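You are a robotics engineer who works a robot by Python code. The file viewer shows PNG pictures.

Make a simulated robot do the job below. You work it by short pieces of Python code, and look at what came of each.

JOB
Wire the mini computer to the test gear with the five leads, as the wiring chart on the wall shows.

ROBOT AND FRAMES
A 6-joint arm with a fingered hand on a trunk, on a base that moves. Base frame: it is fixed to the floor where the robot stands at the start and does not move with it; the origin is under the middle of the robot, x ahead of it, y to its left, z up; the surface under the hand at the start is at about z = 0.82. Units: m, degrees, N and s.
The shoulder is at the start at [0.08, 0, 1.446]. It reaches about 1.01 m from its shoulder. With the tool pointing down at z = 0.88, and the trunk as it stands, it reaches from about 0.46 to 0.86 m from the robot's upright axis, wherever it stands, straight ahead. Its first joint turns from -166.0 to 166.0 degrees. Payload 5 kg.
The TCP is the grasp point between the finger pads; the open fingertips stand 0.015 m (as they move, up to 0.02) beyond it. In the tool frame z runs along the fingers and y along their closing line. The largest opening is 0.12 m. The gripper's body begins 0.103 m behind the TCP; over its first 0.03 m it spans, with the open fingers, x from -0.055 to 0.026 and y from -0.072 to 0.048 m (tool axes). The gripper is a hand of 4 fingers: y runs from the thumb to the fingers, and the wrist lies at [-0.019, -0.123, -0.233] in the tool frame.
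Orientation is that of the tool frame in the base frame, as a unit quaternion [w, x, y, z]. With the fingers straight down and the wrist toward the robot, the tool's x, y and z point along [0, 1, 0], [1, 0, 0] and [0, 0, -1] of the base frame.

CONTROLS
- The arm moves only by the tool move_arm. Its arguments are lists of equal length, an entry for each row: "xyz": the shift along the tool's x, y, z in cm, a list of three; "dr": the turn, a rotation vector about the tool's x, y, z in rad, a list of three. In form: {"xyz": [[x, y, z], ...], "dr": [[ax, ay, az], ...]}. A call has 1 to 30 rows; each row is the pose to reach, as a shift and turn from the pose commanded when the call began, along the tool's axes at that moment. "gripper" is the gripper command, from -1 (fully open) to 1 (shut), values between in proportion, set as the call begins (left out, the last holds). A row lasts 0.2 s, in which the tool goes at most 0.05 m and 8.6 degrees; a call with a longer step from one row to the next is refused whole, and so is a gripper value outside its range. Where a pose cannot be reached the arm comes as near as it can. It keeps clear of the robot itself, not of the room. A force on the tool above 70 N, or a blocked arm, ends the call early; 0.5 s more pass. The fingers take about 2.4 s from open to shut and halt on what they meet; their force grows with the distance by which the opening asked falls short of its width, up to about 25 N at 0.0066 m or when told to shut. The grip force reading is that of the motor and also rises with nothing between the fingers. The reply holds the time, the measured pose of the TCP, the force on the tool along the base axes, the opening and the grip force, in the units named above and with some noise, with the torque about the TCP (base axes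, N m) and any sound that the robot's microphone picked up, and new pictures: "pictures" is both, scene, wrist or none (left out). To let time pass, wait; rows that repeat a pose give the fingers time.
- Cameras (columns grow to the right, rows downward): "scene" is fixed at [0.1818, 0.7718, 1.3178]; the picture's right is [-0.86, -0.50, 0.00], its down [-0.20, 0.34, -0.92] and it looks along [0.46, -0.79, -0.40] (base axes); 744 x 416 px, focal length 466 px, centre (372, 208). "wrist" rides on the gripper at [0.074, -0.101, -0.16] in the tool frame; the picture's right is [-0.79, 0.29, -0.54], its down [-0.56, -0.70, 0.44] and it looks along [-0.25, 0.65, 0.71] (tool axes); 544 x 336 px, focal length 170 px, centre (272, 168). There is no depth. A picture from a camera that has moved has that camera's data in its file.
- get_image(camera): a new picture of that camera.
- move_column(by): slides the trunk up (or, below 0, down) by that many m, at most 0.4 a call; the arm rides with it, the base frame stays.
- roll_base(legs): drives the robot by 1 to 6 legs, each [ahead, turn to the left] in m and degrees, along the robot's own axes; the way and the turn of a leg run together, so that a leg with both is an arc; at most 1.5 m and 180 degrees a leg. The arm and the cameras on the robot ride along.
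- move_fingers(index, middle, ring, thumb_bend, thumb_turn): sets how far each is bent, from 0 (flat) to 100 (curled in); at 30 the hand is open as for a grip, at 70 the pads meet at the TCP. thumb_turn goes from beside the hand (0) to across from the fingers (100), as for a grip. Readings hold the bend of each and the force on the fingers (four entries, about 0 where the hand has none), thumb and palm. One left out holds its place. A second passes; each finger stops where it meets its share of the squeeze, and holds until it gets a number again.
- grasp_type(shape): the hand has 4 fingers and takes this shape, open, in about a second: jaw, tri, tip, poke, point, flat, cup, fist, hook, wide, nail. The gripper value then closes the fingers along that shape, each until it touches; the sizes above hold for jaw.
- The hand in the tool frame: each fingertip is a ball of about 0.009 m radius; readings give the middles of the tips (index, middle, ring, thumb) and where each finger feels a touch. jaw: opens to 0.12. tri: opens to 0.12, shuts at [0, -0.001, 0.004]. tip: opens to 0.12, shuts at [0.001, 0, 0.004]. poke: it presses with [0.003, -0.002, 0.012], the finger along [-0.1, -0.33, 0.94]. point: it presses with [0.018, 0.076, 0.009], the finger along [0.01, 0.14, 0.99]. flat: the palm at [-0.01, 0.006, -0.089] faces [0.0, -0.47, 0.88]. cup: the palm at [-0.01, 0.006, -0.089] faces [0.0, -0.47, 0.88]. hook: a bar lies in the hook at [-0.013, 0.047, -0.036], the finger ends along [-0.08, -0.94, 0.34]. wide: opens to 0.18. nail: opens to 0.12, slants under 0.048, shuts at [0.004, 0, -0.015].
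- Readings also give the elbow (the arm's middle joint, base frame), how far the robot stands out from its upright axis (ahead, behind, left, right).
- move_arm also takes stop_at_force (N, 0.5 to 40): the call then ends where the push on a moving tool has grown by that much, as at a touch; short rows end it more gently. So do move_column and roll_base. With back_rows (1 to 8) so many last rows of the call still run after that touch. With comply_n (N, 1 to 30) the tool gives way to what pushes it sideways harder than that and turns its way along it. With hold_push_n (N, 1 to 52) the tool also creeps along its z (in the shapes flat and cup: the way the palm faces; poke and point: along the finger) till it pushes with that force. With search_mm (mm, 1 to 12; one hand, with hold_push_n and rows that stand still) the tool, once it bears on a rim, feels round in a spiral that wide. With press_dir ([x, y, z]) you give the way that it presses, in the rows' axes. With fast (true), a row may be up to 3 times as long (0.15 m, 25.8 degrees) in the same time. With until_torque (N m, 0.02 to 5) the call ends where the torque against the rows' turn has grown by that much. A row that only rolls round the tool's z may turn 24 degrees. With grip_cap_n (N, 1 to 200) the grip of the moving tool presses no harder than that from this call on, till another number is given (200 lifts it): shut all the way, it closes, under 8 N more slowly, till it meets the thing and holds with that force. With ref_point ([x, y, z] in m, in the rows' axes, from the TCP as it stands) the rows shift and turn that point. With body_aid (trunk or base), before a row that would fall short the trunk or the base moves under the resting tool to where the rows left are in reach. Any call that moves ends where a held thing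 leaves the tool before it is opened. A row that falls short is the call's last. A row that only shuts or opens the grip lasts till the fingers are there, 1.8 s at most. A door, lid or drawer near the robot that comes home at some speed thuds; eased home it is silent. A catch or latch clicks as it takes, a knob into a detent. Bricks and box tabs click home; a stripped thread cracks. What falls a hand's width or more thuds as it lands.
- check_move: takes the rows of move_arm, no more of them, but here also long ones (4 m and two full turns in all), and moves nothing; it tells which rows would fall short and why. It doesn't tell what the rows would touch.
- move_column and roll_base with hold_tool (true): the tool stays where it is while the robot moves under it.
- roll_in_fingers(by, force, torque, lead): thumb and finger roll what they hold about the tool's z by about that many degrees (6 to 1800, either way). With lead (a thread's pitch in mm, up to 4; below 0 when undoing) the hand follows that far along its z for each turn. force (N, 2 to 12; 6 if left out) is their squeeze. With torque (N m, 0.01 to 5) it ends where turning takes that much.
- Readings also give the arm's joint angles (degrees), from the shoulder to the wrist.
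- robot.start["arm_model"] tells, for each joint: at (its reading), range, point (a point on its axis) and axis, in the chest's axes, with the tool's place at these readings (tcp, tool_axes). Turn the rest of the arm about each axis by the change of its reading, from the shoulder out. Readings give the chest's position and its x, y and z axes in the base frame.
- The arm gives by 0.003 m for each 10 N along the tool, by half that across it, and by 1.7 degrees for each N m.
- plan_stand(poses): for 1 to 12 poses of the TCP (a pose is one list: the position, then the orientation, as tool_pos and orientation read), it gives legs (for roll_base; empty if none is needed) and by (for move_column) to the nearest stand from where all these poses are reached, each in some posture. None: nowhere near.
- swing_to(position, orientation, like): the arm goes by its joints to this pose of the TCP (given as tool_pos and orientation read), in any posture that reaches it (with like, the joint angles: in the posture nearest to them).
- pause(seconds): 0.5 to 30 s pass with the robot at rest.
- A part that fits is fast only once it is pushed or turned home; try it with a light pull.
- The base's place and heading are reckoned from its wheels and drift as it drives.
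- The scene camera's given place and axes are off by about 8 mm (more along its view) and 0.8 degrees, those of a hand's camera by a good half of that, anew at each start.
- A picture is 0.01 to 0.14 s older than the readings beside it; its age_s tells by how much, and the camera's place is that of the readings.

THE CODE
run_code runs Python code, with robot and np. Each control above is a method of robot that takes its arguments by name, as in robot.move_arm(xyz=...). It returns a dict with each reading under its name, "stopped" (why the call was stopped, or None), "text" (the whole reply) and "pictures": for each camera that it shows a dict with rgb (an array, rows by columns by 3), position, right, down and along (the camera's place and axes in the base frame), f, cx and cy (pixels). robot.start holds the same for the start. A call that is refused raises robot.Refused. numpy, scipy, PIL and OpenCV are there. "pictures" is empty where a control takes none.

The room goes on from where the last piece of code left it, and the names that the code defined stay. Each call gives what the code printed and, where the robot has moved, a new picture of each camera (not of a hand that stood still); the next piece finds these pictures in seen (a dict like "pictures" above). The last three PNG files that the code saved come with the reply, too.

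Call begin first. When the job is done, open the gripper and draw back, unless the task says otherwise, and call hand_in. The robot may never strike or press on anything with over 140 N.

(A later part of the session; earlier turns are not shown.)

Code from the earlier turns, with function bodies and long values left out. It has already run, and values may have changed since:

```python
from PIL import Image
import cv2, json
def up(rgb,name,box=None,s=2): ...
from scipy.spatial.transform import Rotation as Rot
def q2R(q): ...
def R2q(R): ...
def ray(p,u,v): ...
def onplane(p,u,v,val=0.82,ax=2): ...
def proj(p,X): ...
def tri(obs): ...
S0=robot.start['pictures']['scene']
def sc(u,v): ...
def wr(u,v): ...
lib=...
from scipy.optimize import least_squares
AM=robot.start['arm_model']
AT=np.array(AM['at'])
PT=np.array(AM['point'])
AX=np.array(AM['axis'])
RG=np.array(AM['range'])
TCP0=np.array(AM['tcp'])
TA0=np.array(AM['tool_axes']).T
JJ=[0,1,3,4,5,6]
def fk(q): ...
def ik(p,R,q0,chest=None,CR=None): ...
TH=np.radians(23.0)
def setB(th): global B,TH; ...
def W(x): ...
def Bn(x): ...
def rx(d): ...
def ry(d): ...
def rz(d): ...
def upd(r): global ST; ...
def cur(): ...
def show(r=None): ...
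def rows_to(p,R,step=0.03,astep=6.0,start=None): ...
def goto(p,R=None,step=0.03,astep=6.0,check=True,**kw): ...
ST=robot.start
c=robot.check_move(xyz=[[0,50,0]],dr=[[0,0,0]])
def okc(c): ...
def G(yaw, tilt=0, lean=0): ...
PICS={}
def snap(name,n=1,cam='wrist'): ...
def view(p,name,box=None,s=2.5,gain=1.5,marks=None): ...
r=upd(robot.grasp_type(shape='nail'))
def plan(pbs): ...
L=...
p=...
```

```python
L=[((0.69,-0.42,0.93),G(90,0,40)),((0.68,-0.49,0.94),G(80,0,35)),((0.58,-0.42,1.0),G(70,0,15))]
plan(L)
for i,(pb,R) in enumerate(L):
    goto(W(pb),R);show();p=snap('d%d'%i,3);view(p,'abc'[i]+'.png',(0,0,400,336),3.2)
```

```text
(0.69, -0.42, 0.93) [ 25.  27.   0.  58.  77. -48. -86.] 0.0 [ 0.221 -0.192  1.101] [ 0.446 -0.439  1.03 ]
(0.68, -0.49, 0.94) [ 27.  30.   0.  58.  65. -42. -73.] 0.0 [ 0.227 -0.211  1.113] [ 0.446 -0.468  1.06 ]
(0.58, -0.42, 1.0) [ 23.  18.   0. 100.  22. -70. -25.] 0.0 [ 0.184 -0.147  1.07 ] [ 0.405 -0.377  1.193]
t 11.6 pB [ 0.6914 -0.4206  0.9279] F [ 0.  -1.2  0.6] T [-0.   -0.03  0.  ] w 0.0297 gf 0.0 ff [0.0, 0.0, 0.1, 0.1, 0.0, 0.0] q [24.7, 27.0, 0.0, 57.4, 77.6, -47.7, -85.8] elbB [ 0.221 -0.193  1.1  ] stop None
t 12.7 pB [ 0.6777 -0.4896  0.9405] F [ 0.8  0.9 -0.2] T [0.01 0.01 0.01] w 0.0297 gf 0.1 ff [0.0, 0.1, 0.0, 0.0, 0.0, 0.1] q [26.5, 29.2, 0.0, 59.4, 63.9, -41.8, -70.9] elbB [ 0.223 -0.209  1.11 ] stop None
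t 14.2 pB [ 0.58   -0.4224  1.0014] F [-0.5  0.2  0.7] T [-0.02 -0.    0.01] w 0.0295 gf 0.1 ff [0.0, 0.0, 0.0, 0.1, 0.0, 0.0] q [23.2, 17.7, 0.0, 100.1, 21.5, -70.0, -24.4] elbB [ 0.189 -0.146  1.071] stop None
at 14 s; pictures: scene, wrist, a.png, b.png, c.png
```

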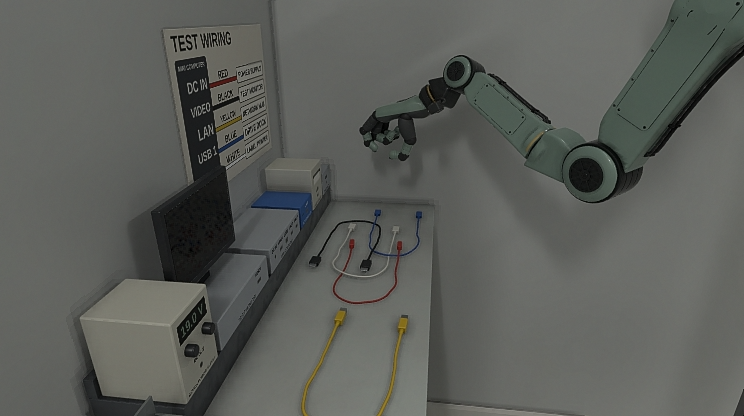

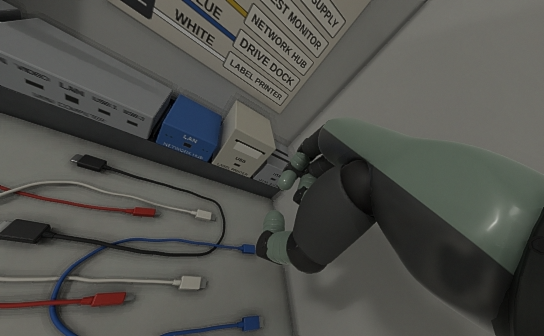

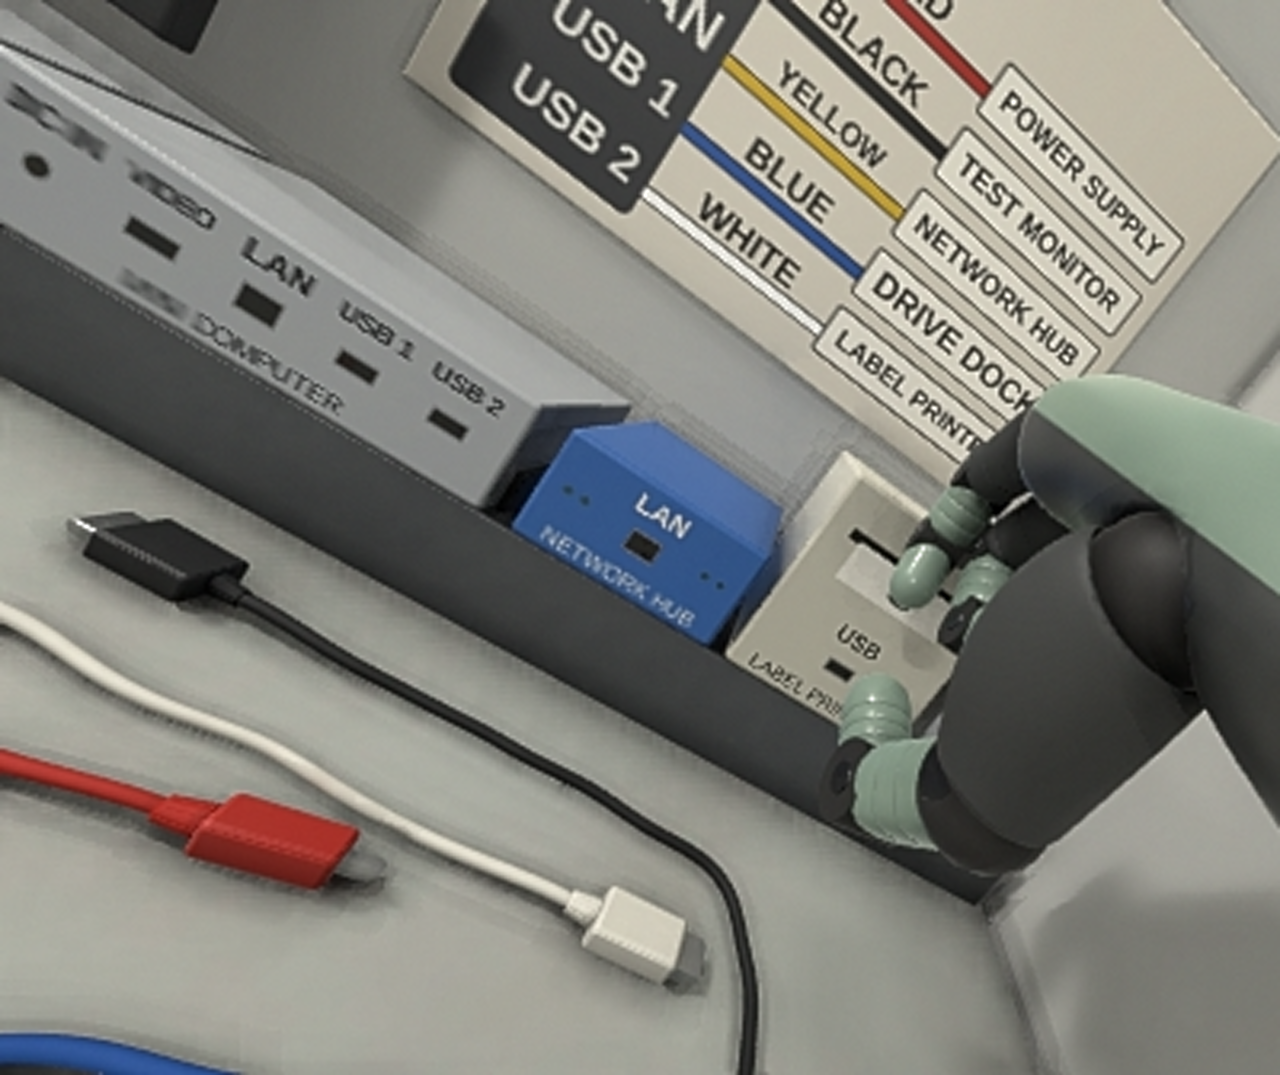

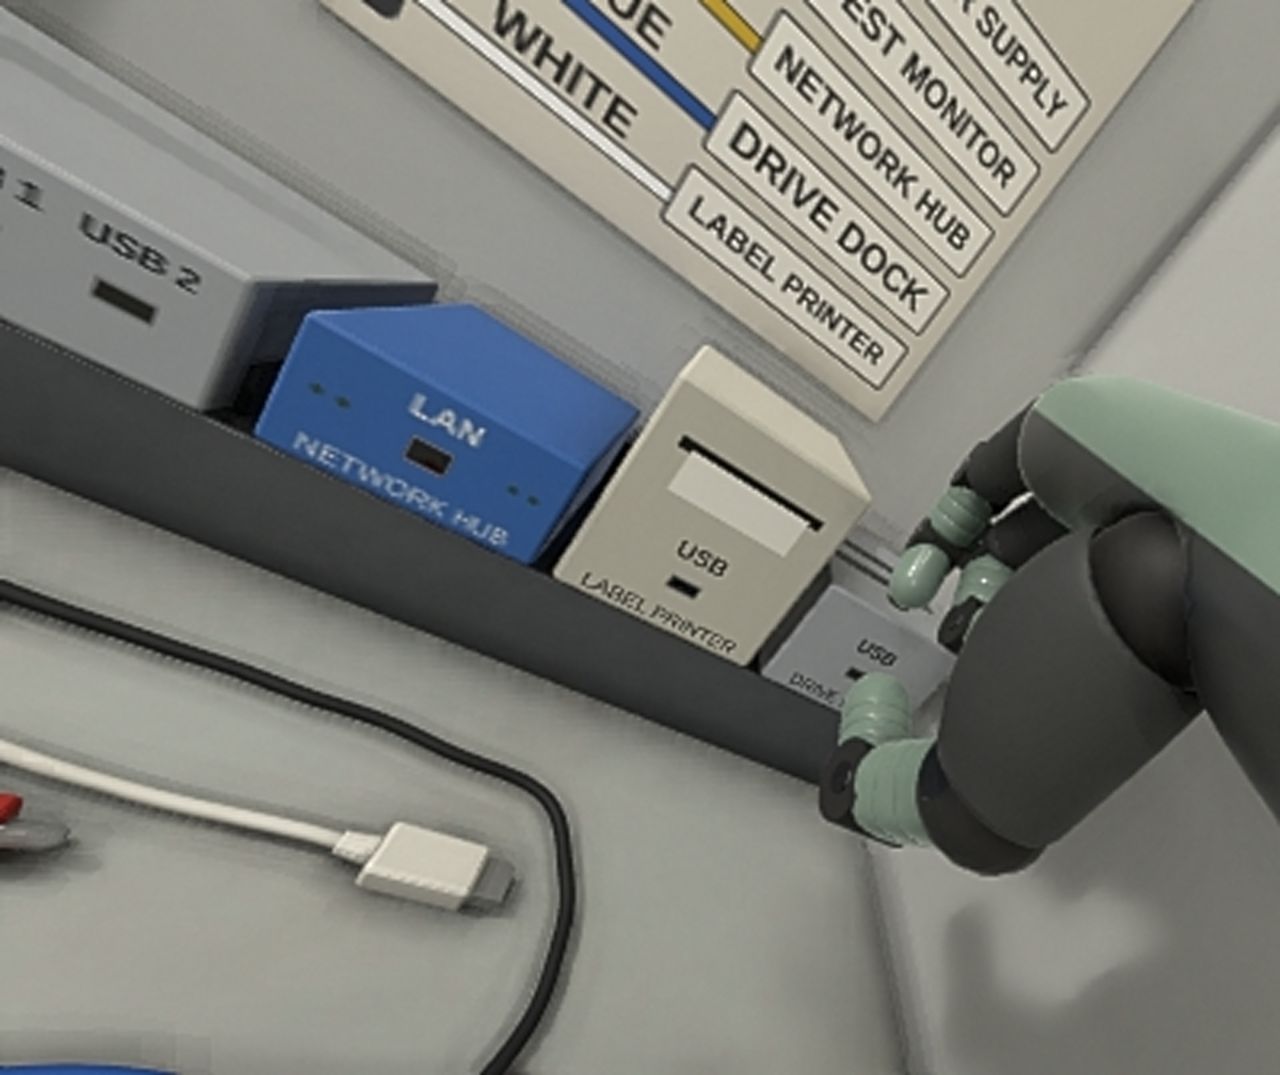

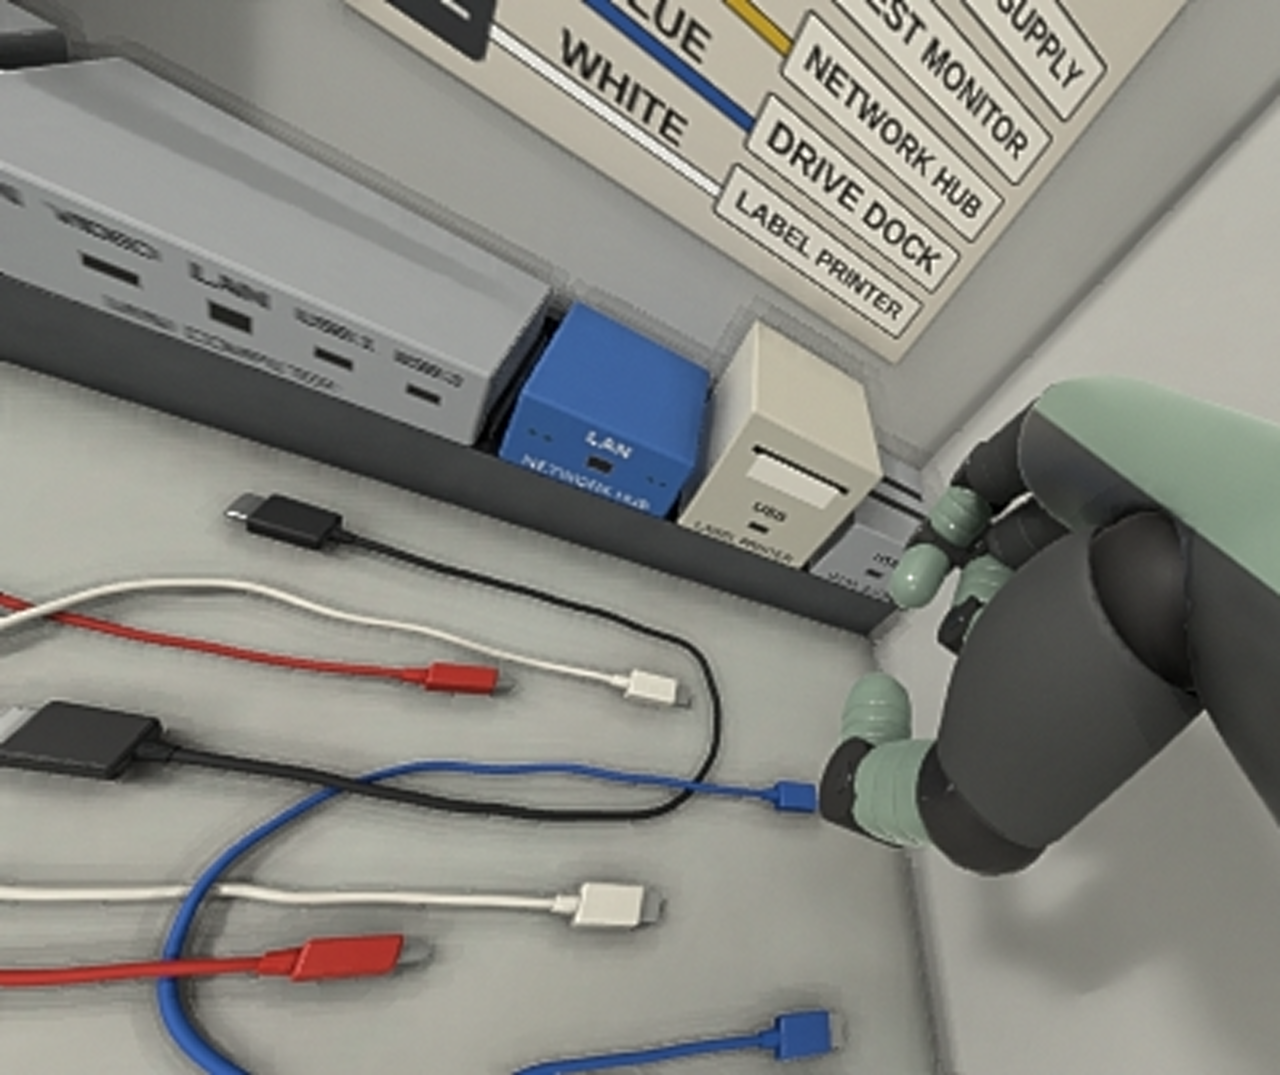

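```python
def P(name,u,v,s,box=(0,0)): return (PICS[name],(u+.5)/s-.5+box[0],(v+.5)/s-.5+box[1])
F0={
'psu':[P('s1',163,273,2.5),P('c0',468,455,3.5)],
'mon':[P('s1',443,442,2.5),P('c0',911,737,3.5),P('c1',573,515,3.5),P('c2',182,266,3.5)],
'dc':[P('s1',535,498,2.5),P('c1',770,639,3.5),P('c2',442,431,3.5),P('d0',37,166,3.2)],
'vid':[P('s1',569,518,2.5),P('c1',842,686,3.5),P('c2',536,489,3.5),P('d0',152,238,3.2),P('d2',110,270,3.2)],
'lan':[P('s1',603,538,2.5),P('c1',910,727,3.5),P('c2',624,544,3.5),P('d0',258,305,3.2),P('d2',230,317,3.2)],
'u1':[P('s1',634,558,2.5),P('c2',704,596,3.5),P('d0',356,367,3.2),P('d2',333,357,3.2)],
'u2':[P('s1',665,577,2.5),P('c2',780,644,3.5),P('d0',447,424,3.2),P('d1',125,302,3.2),P('d2',422,395,3.2)],
'hub':[P('d0',643,545,3.2),P('d1',429,456,3.2),P('d2',599,464,3.2)],
'prn':[P('s1',811,665,2.5),P('d0',839,670,3.2),P('d1',684,587,3.2),P('d2',759,527,3.2)],
'dock':[P('s1',877,705,2.5),P('d1',856,674,3.2),P('d2',874,573,3.2)],
'railR_bot':[P('s1',860,750,2.5),P('d0',978,903,3.2),P('d2',870,636,3.2)],
'railL_bot':[P('s1',78,311,2.5),P('c0',252,530,3.5)],
'railL_top':[P('s1',85,258,2.5),P('c0',308,432,3.5)],
'chart_br':[P('d1',880,424,3.2),P('d2',902,365,3.2),(S0,60+636/3,441/3)],
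'chart_bl':[P('s1',608,346,2.5),P('c1',873,411,3.5),P('c2',668,251,3.5),P('d0',402,75,3.2)],
'mon_tl':[P('s1',393,86,2.5),P('c0',882,190,3.5)],
'mon_br':[P('s1',546,403,2.5),P('c1',781,467,3.5),P('c2',514,275,3.5)],
'psu_tl':[P('s1',113,92,2.5),P('c0',482,157,3.5)],
'psu_tr':[P('s1',258,193,2.5),P('c0',706,320,3.5)],
'knobL':[P('s1',113,195,2.5),P('c0',441,322,3.5)],
'knobR':[P('s1',195,244,2.5),P('c0',563,404,3.5)],
'prn_tl':[P('d1',683,379,3.2),P('d2',756,412,3.2)],
'prn_tr':[P('d1',868,497,3.2),P('d2',881,477,3.2)],
'pc_tl':[P('c2',414,327,3.5),P('c1',753,561,3.5)],
'pc_bl':[P('c2',347,440,3.5),P('c1',690,651,3.5)],
}
for k,o in F0.items():
    X,e=tri(o);print(k,Bn(X),np.abs(e).max())
```

```text
psu [0.7547 0.1901 0.8957] 0.5
mon [ 0.7492 -0.0206  0.8965] 0.6
dc [ 0.7487 -0.1055  0.8962] 0.4
vid [ 0.7483 -0.14    0.8963] 0.8
lan [ 0.7476 -0.1752  0.8967] 0.8
u1 [ 0.747  -0.21    0.8965] 1.2
u2 [ 0.7444 -0.2451  0.8972] 1.7
hub [ 0.7444 -0.3291  0.8973] 1.6
prn [ 0.7406 -0.4325  0.8982] 1.3
dock [ 0.7356 -0.5271  0.9012] 1.3
railR_bot [ 0.7352 -0.5776  0.8314] 1.2
railL_bot [0.7586 0.2398 0.8223] 0.5
railL_top [0.7591 0.2399 0.8684] 0.5
chart_br [ 0.8771 -0.5043  0.9944] 4.8
chart_bl [ 0.8831 -0.0837  0.9978] 0.9
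mon_tl [0.8061 0.1309 1.0855] 0.4
mon_br [ 0.8061 -0.0674  0.9483] 2.2
psu_tl [0.7567 0.2336 0.9901] 0.7
psu_tr [0.7491 0.1453 0.9922] 0.5
knobL [0.7447 0.2138 0.9364] 0.1
knobR [0.7479 0.1699 0.9353] 0.3
prn_tl [ 0.746  -0.387   0.9743] 1.7
prn_tr [ 0.7406 -0.4753  0.9772] 1.0
pc_tl [ 0.7504 -0.0819  0.9206] 0.9
pc_bl [ 0.7495 -0.0819  0.8741] 0.2
at 14 s; pictures: none, as the robot has not moved
```

```python
ENV={'table':((0.45,-0.6,0.5),(0.9,0.9,0.82)),'rail':((0.742,-0.6,0.8),(0.9,0.24,0.871)),
'psu':((0.748,0.145,0.8),(0.9,0.235,0.992)),'knobL':((0.735,0.204,0.926),(0.76,0.224,0.946)),'knobR':((0.735,0.160,0.926),(0.76,0.18,0.946)),
'low':((0.747,-0.58,0.8),(0.9,0.145,0.922)),'monitor':((0.80,-0.07,0.9),(0.83,0.135,1.09)),'prn':((0.745,-0.477,0.8),(0.9,-0.385,0.977)),
'wall':((0.878,-2,0),(2,2,3)),'side':((-1,-2,0),(2,-0.576,3)),'box':((0.55,0.25,0.8),(0.9,0.7,1.0))}
def boxd(P_,lo,hi):
    d=np.maximum(np.array(lo)-P_,P_-np.array(hi))
    return np.linalg.norm(np.maximum(d,0),axis=1)+np.minimum(d.max(1),0)
def seg(a,b,r,n=5): return [list(np.array(a)*(1-t)+np.array(b)*t)+[r] for t in np.linspace(0,1,n)]
HANDP={'tips':np.array([[0.003,0.02,-0.014,0.009],[0.003,-0.02,-0.014,0.009]]),
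'index':np.array(seg((0.003,0.02,-0.014),(0.005,0.05,-0.04),0.011,3)[1:]+seg((0.005,0.05,-0.04),(0.012,0.035,-0.095),0.014)),
'thumb':np.array(seg((0.003,-0.02,-0.014),(0.003,-0.05,-0.04),0.011,3)[1:]+seg((0.003,-0.05,-0.04),(0.003,-0.05,-0.12),0.02)),
'curled':np.array(seg((-0.012,-0.004,-0.055),(-0.012,0.035,-0.045),0.012,3)+seg((-0.035,-0.008,-0.063),(-0.04,0.035,-0.05),0.012,3)),
'palm':np.array(seg((0.009,0.028,-0.105),(0.005,-0.06,-0.17),0.02)+seg((-0.04,0.028,-0.105),(-0.04,-0.06,-0.17),0.02)),
'cam':np.array([[0.074,-0.101,-0.16,0.025],[0.075,-0.11,-0.175,0.025]]),
'wrist':np.array(seg((-0.019,-0.07,-0.165),(-0.019,-0.123,-0.233),0.048,3))}
def clear(p,R,q0=None,skip=()):
    q,e,el,wr_=ik(p,R,q0 if q0 is not None else ST['joint angles'])
    parts={k:(v[:,:3]@R.T+p,v[:,3]) for k,v in HANDP.items()}
    fa=np.array(seg(el,wr_,0.055,8));fa[0,3]=0.075;parts['arm']=(fa[:,:3],fa[:,3])
    out=[]
    for k,(X,r) in parts.items():
        if k in skip: continue
        X=X@B
        for n,(lo,hi) in ENV.items(): out.append((round(float((boxd(X,lo,hi)-r).min()),3),k,n))
    out.sort()
    return q,e,out
def plan(L,n=3):
    q=ST['joint angles']
    for pb,R in L:
        q,e,o=clear(W(pb),R,q);print(np.round(pb,3),q.round(),'err',round(e,1),o[:n])
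def pathcheck(p,R,start=None,q0=None,margin=0.008,skip=()):
    p0,R0=start or cur();q=np.array(q0 if q0 is not None else ST['joint angles']);rv=Rot.from_matrix(R0.T@R).as_rotvec()
    n=int(max(1,np.linalg.norm(p-p0)/0.025,np.degrees(np.linalg.norm(rv))/8))+1
    worst=(9,);bad=None
    for t in np.linspace(0,1,n+1)[1:]:
        qn,e,o=clear(p0+(p-p0)*t,R0@Rot.from_rotvec(rv*t).as_matrix(),q,skip)
        if e>2: bad=('reach',round(t,2),qn.round())
        if np.abs(qn-q).max()>45: bad=('jump',round(t,2),q.round(),qn.round())
        q=qn
        if o[0]<worst: worst=o[0]
    if worst[0]<margin and not bad: bad=worst
    return bad,worst,q
def go(pb,R=None,margin=0.008,skip=(),quiet=False,**kw):
    if R is None: R=cur()[1]
    bad,worst,q=pathcheck(W(pb),R,margin=margin,skip=skip)
    if bad: raise RuntimeError(str(bad))
    r=goto(W(pb),R,**kw)
    if not quiet: show()
    if r['stopped'] and 'stop_at_force' not in kw: raise RuntimeError('stopped '+str(r['stopped']))
    return r
L=[((0.6,-0.3,0.95),G(45,20,0)),((0.68,-0.3,0.92),G(0,40,0)),((0.70,-0.18,0.92),G(0,40,0)),((0.70,-0.02,0.92),G(0,40,0)),((0.70,0.15,0.92),G(0,40,0)),((0.72,0.19,0.9),G(0,30,0)),((0.72,-0.527,0.9),G(0,30,0)),((0.72,-0.527,0.9),G(0,45,0))]
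plan(L)
L=[((0.62,-0.2,0.95),G(135,-20,0)),((0.72,-0.2,0.9),G(180,-30,0)),((0.72,0.19,0.9),G(180,-30,0)),((0.72,-0.43,0.9),G(180,-30,0))]
plan(L)
```

```text
[ 0.6  -0.3   0.95] [ 11.  12.   0. 102.   9. -74.  18.] err 0.0 [(0.11, 'index', 'prn'), (0.122, 'index', 'low'), (0.132, 'tips', 'low')]
[ 0.68 -0.3   0.92] [ -5.  12.   0.  89. -29. -57.  92.] err 0.0 [(0.065, 'tips', 'low'), (0.073, 'index', 'low'), (0.074, 'thumb', 'low')]
[ 0.7  -0.18  0.92] [-20.  12.   0.  89. -39. -66. 105.] err 0.0 [(0.046, 'tips', 'low'), (0.054, 'index', 'low'), (0.054, 'thumb', 'low')]
[ 0.7  -0.02  0.92] [-39.  15.   0.  86. -47. -78. 121.] err 0.0 [(0.046, 'tips', 'low'), (0.054, 'index', 'low'), (0.054, 'thumb', 'low')]
[0.7  0.15 0.92] [-56.  26.   0.  69. -52. -87. 136.] err 0.0 [(-0.003, 'wrist', 'box'), (0.027, 'palm', 'box'), (0.03, 'thumb', 'box')]
[0.72 0.19 0.9 ] [-57.  38.   0.  49. -46. -88. 136.] err 0.0 [(-0.015, 'wrist', 'box'), (-0.01, 'thumb', 'box'), (0.006, 'palm', 'box')]
[ 0.72  -0.527  0.9  ] [ 13.  42.   0.  41. -23. -41.  76.] err 0.0 [(-0.015, 'index', 'side'), (0.001, 'palm', 'side'), (0.002, 'curled', 'side')]
[ 0.72  -0.527  0.9  ] [ 15.  36.   0.  46. -15. -27.  77.] err 0.0 [(-0.015, 'index', 'side'), (0.001, 'palm', 'side'), (0.002, 'curled', 'side')]
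[ 0.62 -0.2   0.95] [  4.  15.   0. 100.  29. -86. -73.] err 0.0 [(0.109, 'index', 'low'), (0.113, 'curled', 'low'), (0.116, 'tips', 'low')]
[ 0.72 -0.2   0.9 ] [   5.   38.    0.   52.   46.  -86. -130.] err 0.0 [(0.028, 'tips', 'low'), (0.031, 'thumb', 'low'), (0.033, 'curled', 'low')]
[0.72 0.19 0.9 ] [-33.  26.   0.  73.  34. -67. -95.] err 0.0 [(-0.004, 'index', 'box'), (0.006, 'curled', 'knobL'), (0.006, 'curled', 'psu')]
[ 0.72 -0.43  0.9 ] [  20.   60.    0.   12.   45.  -77. -154.] err 58.9 [(-0.025, 'wrist', 'side'), (0.003, 'curled', 'prn'), (0.011, 'cam', 'side')]
at 14 s; pictures: none, as the robot has not moved
```

```python
L=[((0.6,-0.33,0.93),G(45,20,0)),((0.69,-0.33,0.92),G(0,45,0)),((0.70,-0.2,0.91),G(0,55,0)),((0.70,-0.06,0.92),G(0,45,0))]
ims=[]
for i,(pb,R) in enumerate(L):
    go(pb,R);p=snap('e%d'%i,3);ims.append(view(p,None,(0,0,400,336),1.8))
Image.fromarray(np.vstack([np.hstack(ims[:2]),np.hstack(ims[2:])])).save('a.png')
```

```text
t 15.9 pB [ 0.6004 -0.3245  0.9311] F [ 0.7  0.1 -0.3] T [-0.    0.02 -0.02] w 0.0295 gf 0.1 ff [0.0, 0.0, 0.0, 0.0, 0.1, 0.0] q [13.7, 13.3, 0.0, 97.6, 11.3, -71.3, 15.1] elbB [ 0.181 -0.109  1.06 ] stop None
t 18.1 pB [ 0.6918 -0.3307  0.919 ] F [0.5 0.3 0.7] T [-0.01 -0.03  0.03] w 0.0295 gf 0.0 ff [0.0, 0.0, 0.1, 0.0, 0.1, 0.0] q [-1.0, 13.3, 0.0, 84.9, -27.7, -48.7, 92.9] elbB [ 0.196 -0.08   1.06 ] stop None
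t 19.7 pB [ 0.6986 -0.2015  0.9084] F [-0.   0.7 -0.3] T [0.   0.01 0.01] w 0.0295 gf 0.0 ff [0.0, 0.0, 0.1, 0.0, 0.0, 0.0] q [-16.7, 6.3, 0.0, 87.0, -46.6, -46.4, 121.8] elbB [ 0.154 -0.038  1.047] stop None
t 21.0 pB [ 0.7006 -0.0585  0.9204] F [-0.4  1.   0.9] T [-0.02 -0.   -0.02] w 0.0295 gf 0.0 ff [0.0, 0.0, 0.1, 0.0, 0.1, 0.1] q [-35.0, 11.1, 0.0, 88.2, -48.5, -70.5, 122.7] elbB [ 0.187 -0.007  1.054] stop None
at 21 s; pictures: scene, wrist, a.png
```

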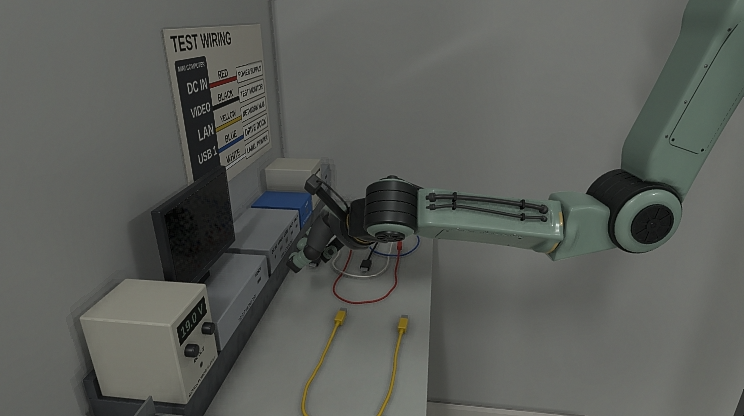

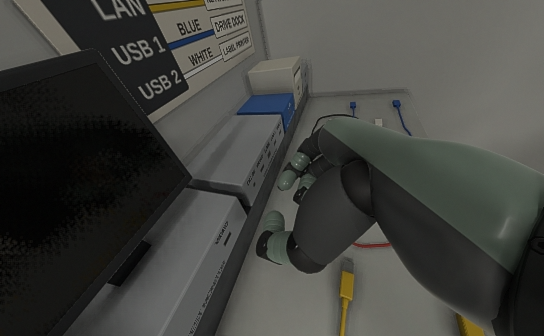

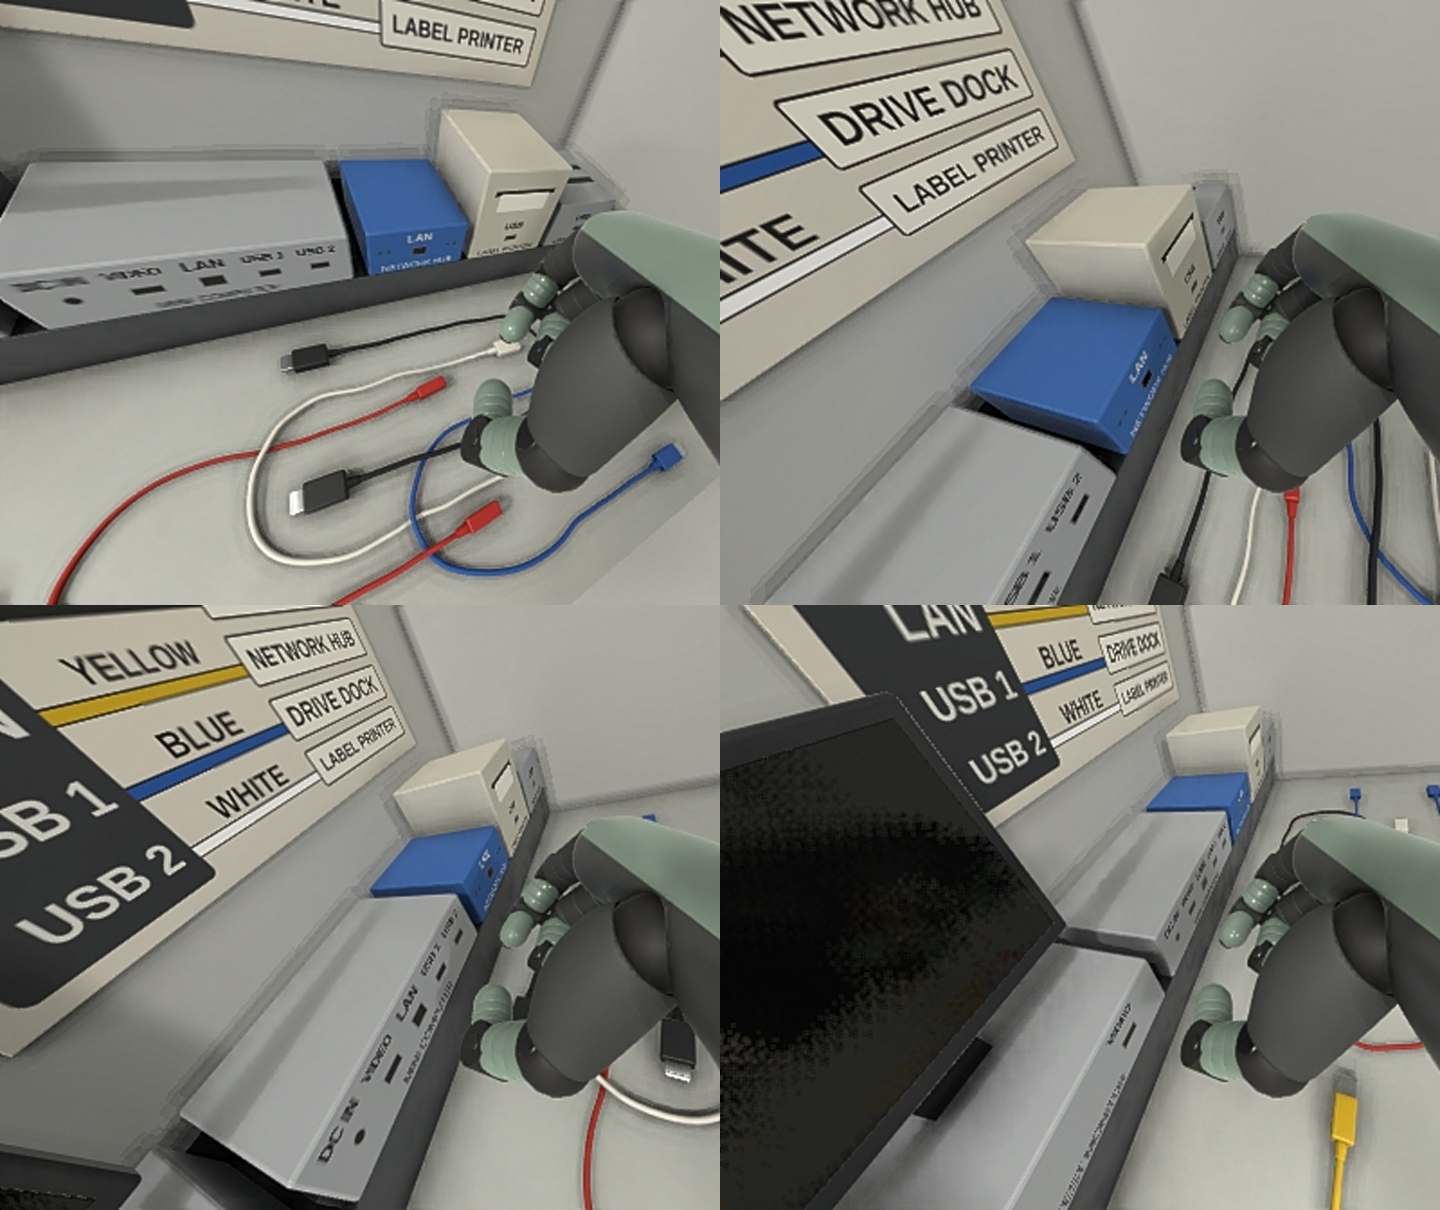

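```python
def look(name,n=3,wait=0.5):
    if wait: upd(robot.pause(seconds=wait))
    return snap(name,n)
def grid(ims,name,c=2):
    h=max(i.shape[0] for i in ims);w=max(i.shape[1] for i in ims)
    ims=[np.pad(i,((0,h-i.shape[0]),(0,w-i.shape[1]),(0,0))) for i in ims]
    while len(ims)%c: ims.append(ims[0]*0)
    Image.fromarray(np.vstack([np.hstack(ims[i:i+c]) for i in range(0,len(ims),c)])).save(name)
p0=PICS['e3'];p=look('e3b');print(p['position']-p0['position'],p['along']-p0['along'],np.abs(p['rgb']-p0['rgb']).mean())
L=[((0.62,-0.02,0.98),G(30,30,0)),((0.6,0.05,1.0),G(70,10,0)),((0.6,0.12,1.05),G(110,0,10)),((0.66,0.1,0.93),G(130,-20,15)),((0.68,-0.08,0.91),G(140,-25,15)),((0.66,-0.22,0.91),G(120,-10,25))]
ims=[]
for i,(pb,R) in enumerate(L):
    go(pb,R);p=look('f%d'%i);ims.append(view(p,None,None,1.35))
grid(ims,'a.png')
```

```text
[-0.0003 -0.0006 -0.0003] [-0.0003  0.0031 -0.0024] 7.7462325
t 23.2 pB [ 0.6205 -0.0224  0.9819] F [-0.7  0.7  0. ] T [ 0.01  0.03 -0.01] w 0.0295 gf 0.2 ff [0.1, 0.0, 0.0, 0.1, 0.0, 0.0] q [-30.9, 2.7, 0.0, 116.6, -24.8, -79.6, 73.4] elbB [ 0.132 -0.022  1.041] stop None
t 25.7 pB [0.6006 0.054  0.9989] F [ 0.3 -0.2  0.5] T [ 0.01 -0.01 -0.01] w 0.0295 gf 0.0 ff [0.1, 0.1, 0.0, 0.1, 0.0, 0.1] q [-33.2, 9.0, 0.0, 118.3, -10.4, -90.3, 30.0] elbB [ 0.174 -0.014  1.049] stop None
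t 28.0 pB [0.5985 0.1179 1.0496] F [0.2 0.6 0.8] T [-0.    0.02  0.01] w 0.0295 gf 0.1 ff [0.1, 0.1, 0.0, 0.1, 0.0, 0.1] q [-34.4, 10.7, 0.0, 122.7, 6.1, -86.9, -6.4] elbB [ 0.188 -0.012  1.052] stop None
t 29.9 pB [0.6635 0.1016 0.9327] F [-0.8 -0.6 -0.1] T [0.03 0.06 0.  ] w 0.0295 gf 0.0 ff [0.1, 0.1, 0.0, 0.1, 0.0, 0.0] q [-30.4, 7.3, 0.0, 101.8, 16.9, -56.8, -44.6] elbB [ 0.163 -0.017  1.047] stop None
t 32.2 pB [ 0.6805 -0.0799  0.9101] F [ 0.2  0.1 -0.5] T [0.02 0.02 0.03] w 0.0295 gf 0.1 ff [0.0, 0.1, 0.1, 0.0, 0.0, 0.1] q [-4.7, 12.5, 0.0, 90.1, 44.4, -66.8, -85.4] elbB [ 0.195 -0.071  1.055] stop None
t 34.1 pB [ 0.6587 -0.221   0.9107] F [ 0.7 -0.5 -0.7] T [-0.03  0.   -0.01] w 0.0295 gf 0.0 ff [0.0, 0.0, 0.0, 0.0, 0.0, 0.0] q [12.8, 16.0, 0.0, 81.6, 56.3, -68.4, -79.7] elbB [ 0.195 -0.118  1.065] stop None
at 35 s; pictures: scene, wrist, a.png
```

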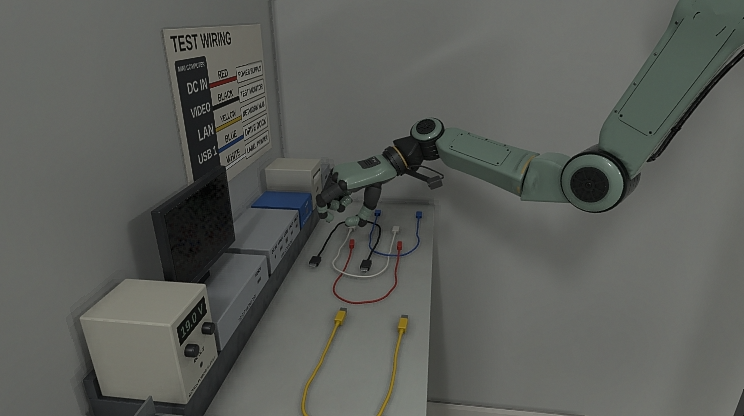

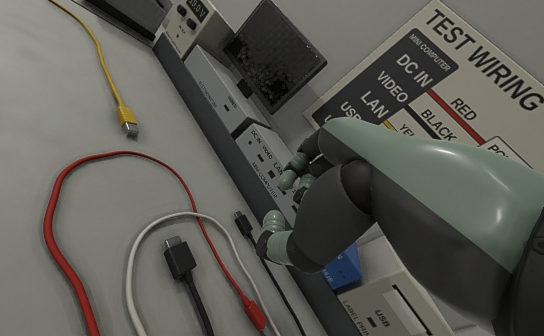

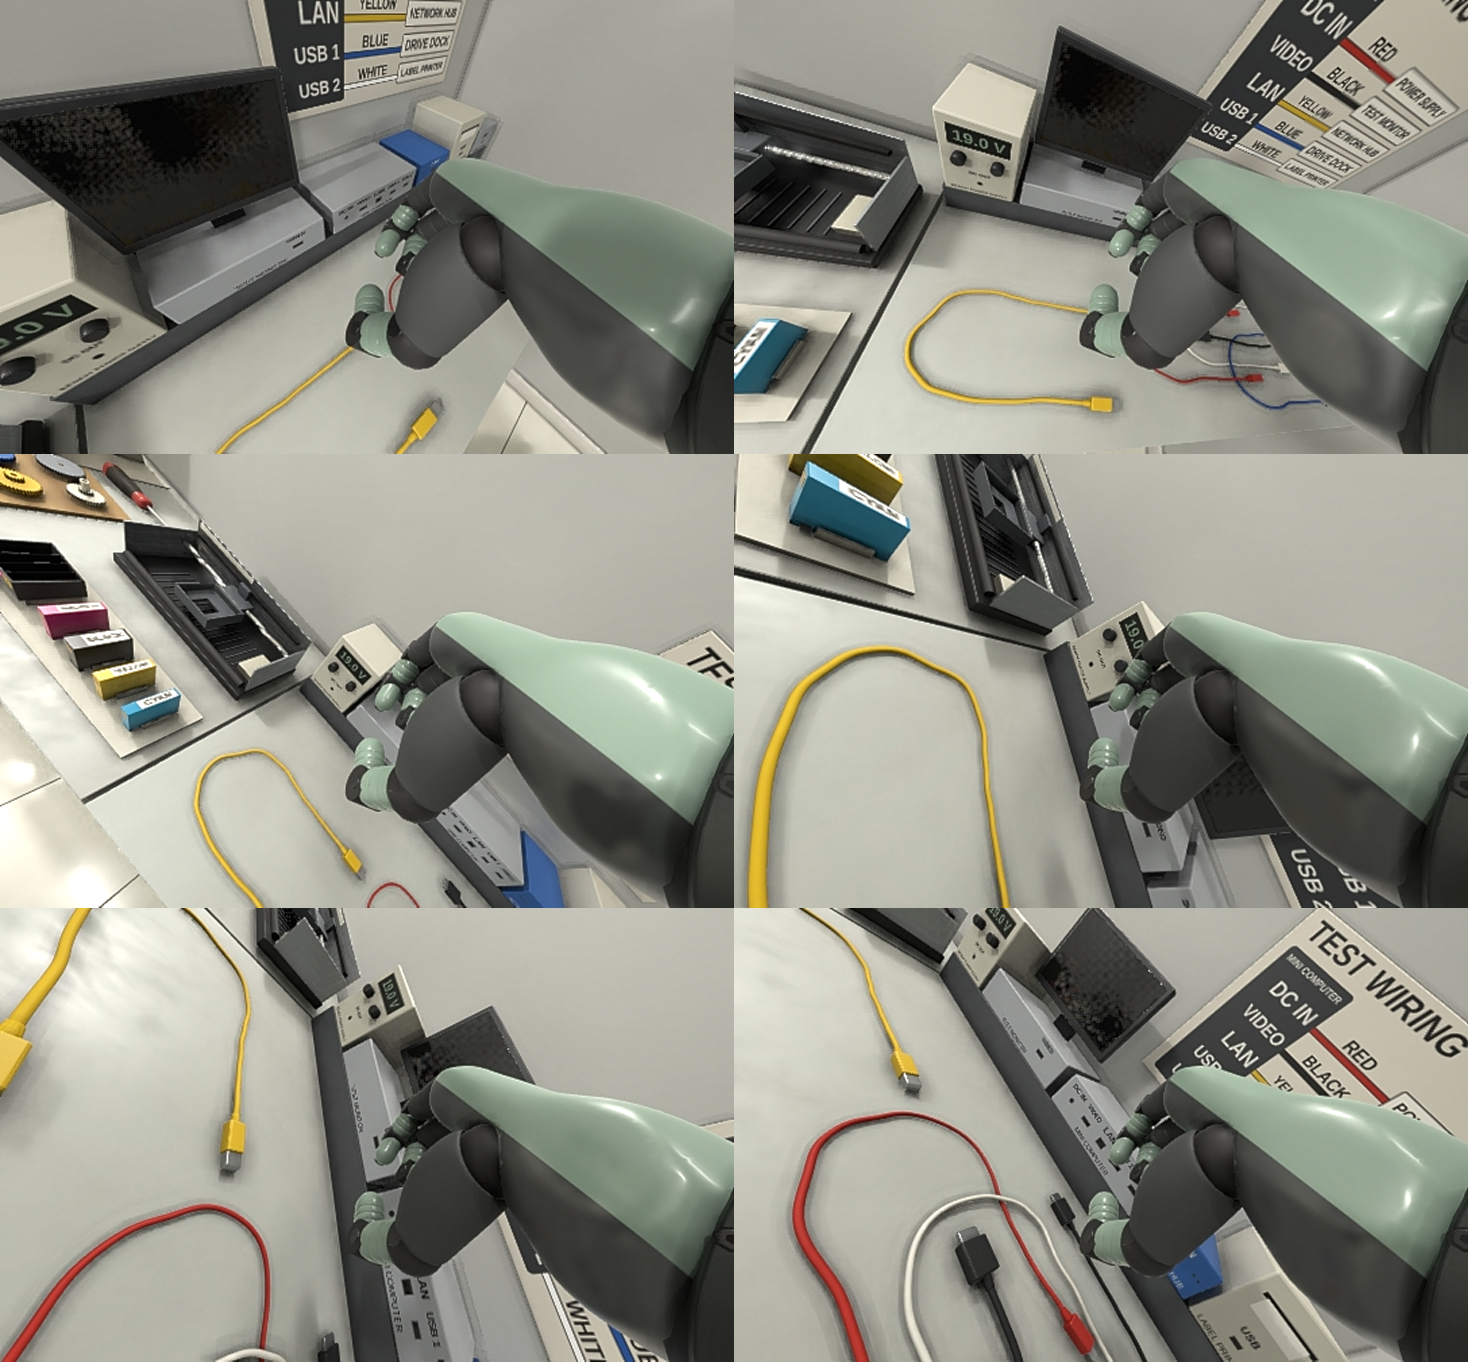

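```python
L=[((0.68,0.0,0.94),G(90,0,40)),((0.69,-0.17,0.93),G(90,0,40)),((0.69,-0.3,0.93),G(90,0,40)),((0.69,-0.42,0.93),G(90,0,40)),((0.68,-0.48,0.93),G(70,10,35)),((0.66,-0.47,0.92),G(35,35,15)),((0.6,-0.33,0.93),G(45,20,0)),((0.69,-0.36,0.91),G(0,55,0)),((0.69,-0.2,0.90),G(0,60,0)),((0.69,-0.2,0.90),G(35,45,20)),((0.69,-0.05,0.91),G(20,55,10)),((0.69,0.1,0.92),G(45,35,20))]
plan(L,1)
ims=[]
for i,(pb,R) in enumerate(L):
    go(pb,R,quiet=True);p=look('g%d'%i);ims.append(view(p,None,(0,0,360,336),1.2))
grid(ims,'a.png',4);show()
```

```text
[0.68 0.   0.94] [-25.  -3.   0.  99.  -6. -20.   6.] err 0.0 [(0.065, 'tips', 'low')]
[ 0.69 -0.17  0.93] [ -0.   3.   0.  91.  52. -29. -54.] err 0.0 [(0.051, 'tips', 'low')]
[ 0.69 -0.3   0.93] [ 15.  13.   0.  79.  67. -40. -71.] err 0.0 [(0.051, 'tips', 'low')]
[ 0.69 -0.42  0.93] [ 24.  27.   0.  58.  77. -47. -85.] err 0.0 [(0.031, 'index', 'prn')]
[ 0.68 -0.48  0.93] [ 24.  26.   0.  62.  60. -34. -55.] err 0.0 [(0.035, 'palm', 'side')]
[ 0.66 -0.47  0.92] [ 21.  21.   0.  73.  19. -37.  20.] err 0.0 [(0.032, 'palm', 'side')]
[ 0.6  -0.33  0.93] [ 14.  13.   0.  97.  11. -71.  15.] err 0.0 [(0.103, 'index', 'prn')]
[ 0.69 -0.36  0.91] [  3.  12.   0.  80. -27. -33.  98.] err 0.0 [(0.056, 'tips', 'prn')]
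[ 0.69 -0.2   0.9 ] [-17.   4.   0.  85. -53. -41. 132.] err 0.0 [(0.058, 'curled', 'table')]
[ 0.69 -0.2   0.9 ] [-10.   3.   0.  89. -35. -30.  88.] err 0.0 [(0.05, 'tips', 'low')]
[ 0.69 -0.05  0.91] [-33.   2.   0.  89. -57. -49. 128.] err 0.0 [(0.054, 'tips', 'low')]
[0.69 0.1  0.92] [-48.   8.   0.  89. -53. -59. 102.] err 0.0 [(0.047, 'tips', 'low')]
t 60.9 pB [0.6889 0.102  0.9196] F [0.1 0.3 0. ] T [ 0.01 -0.01  0.02] w 0.0295 gf 0.0 ff [0.1, 0.1, 0.0, 0.0, 0.1, 0.0] q [-48.5, 8.0, 0.0, 89.4, -53.2, -59.2, 102.3] elbB [0.161 0.01  1.049] stop None
at 61 s; pictures: scene, wrist, a.png
```

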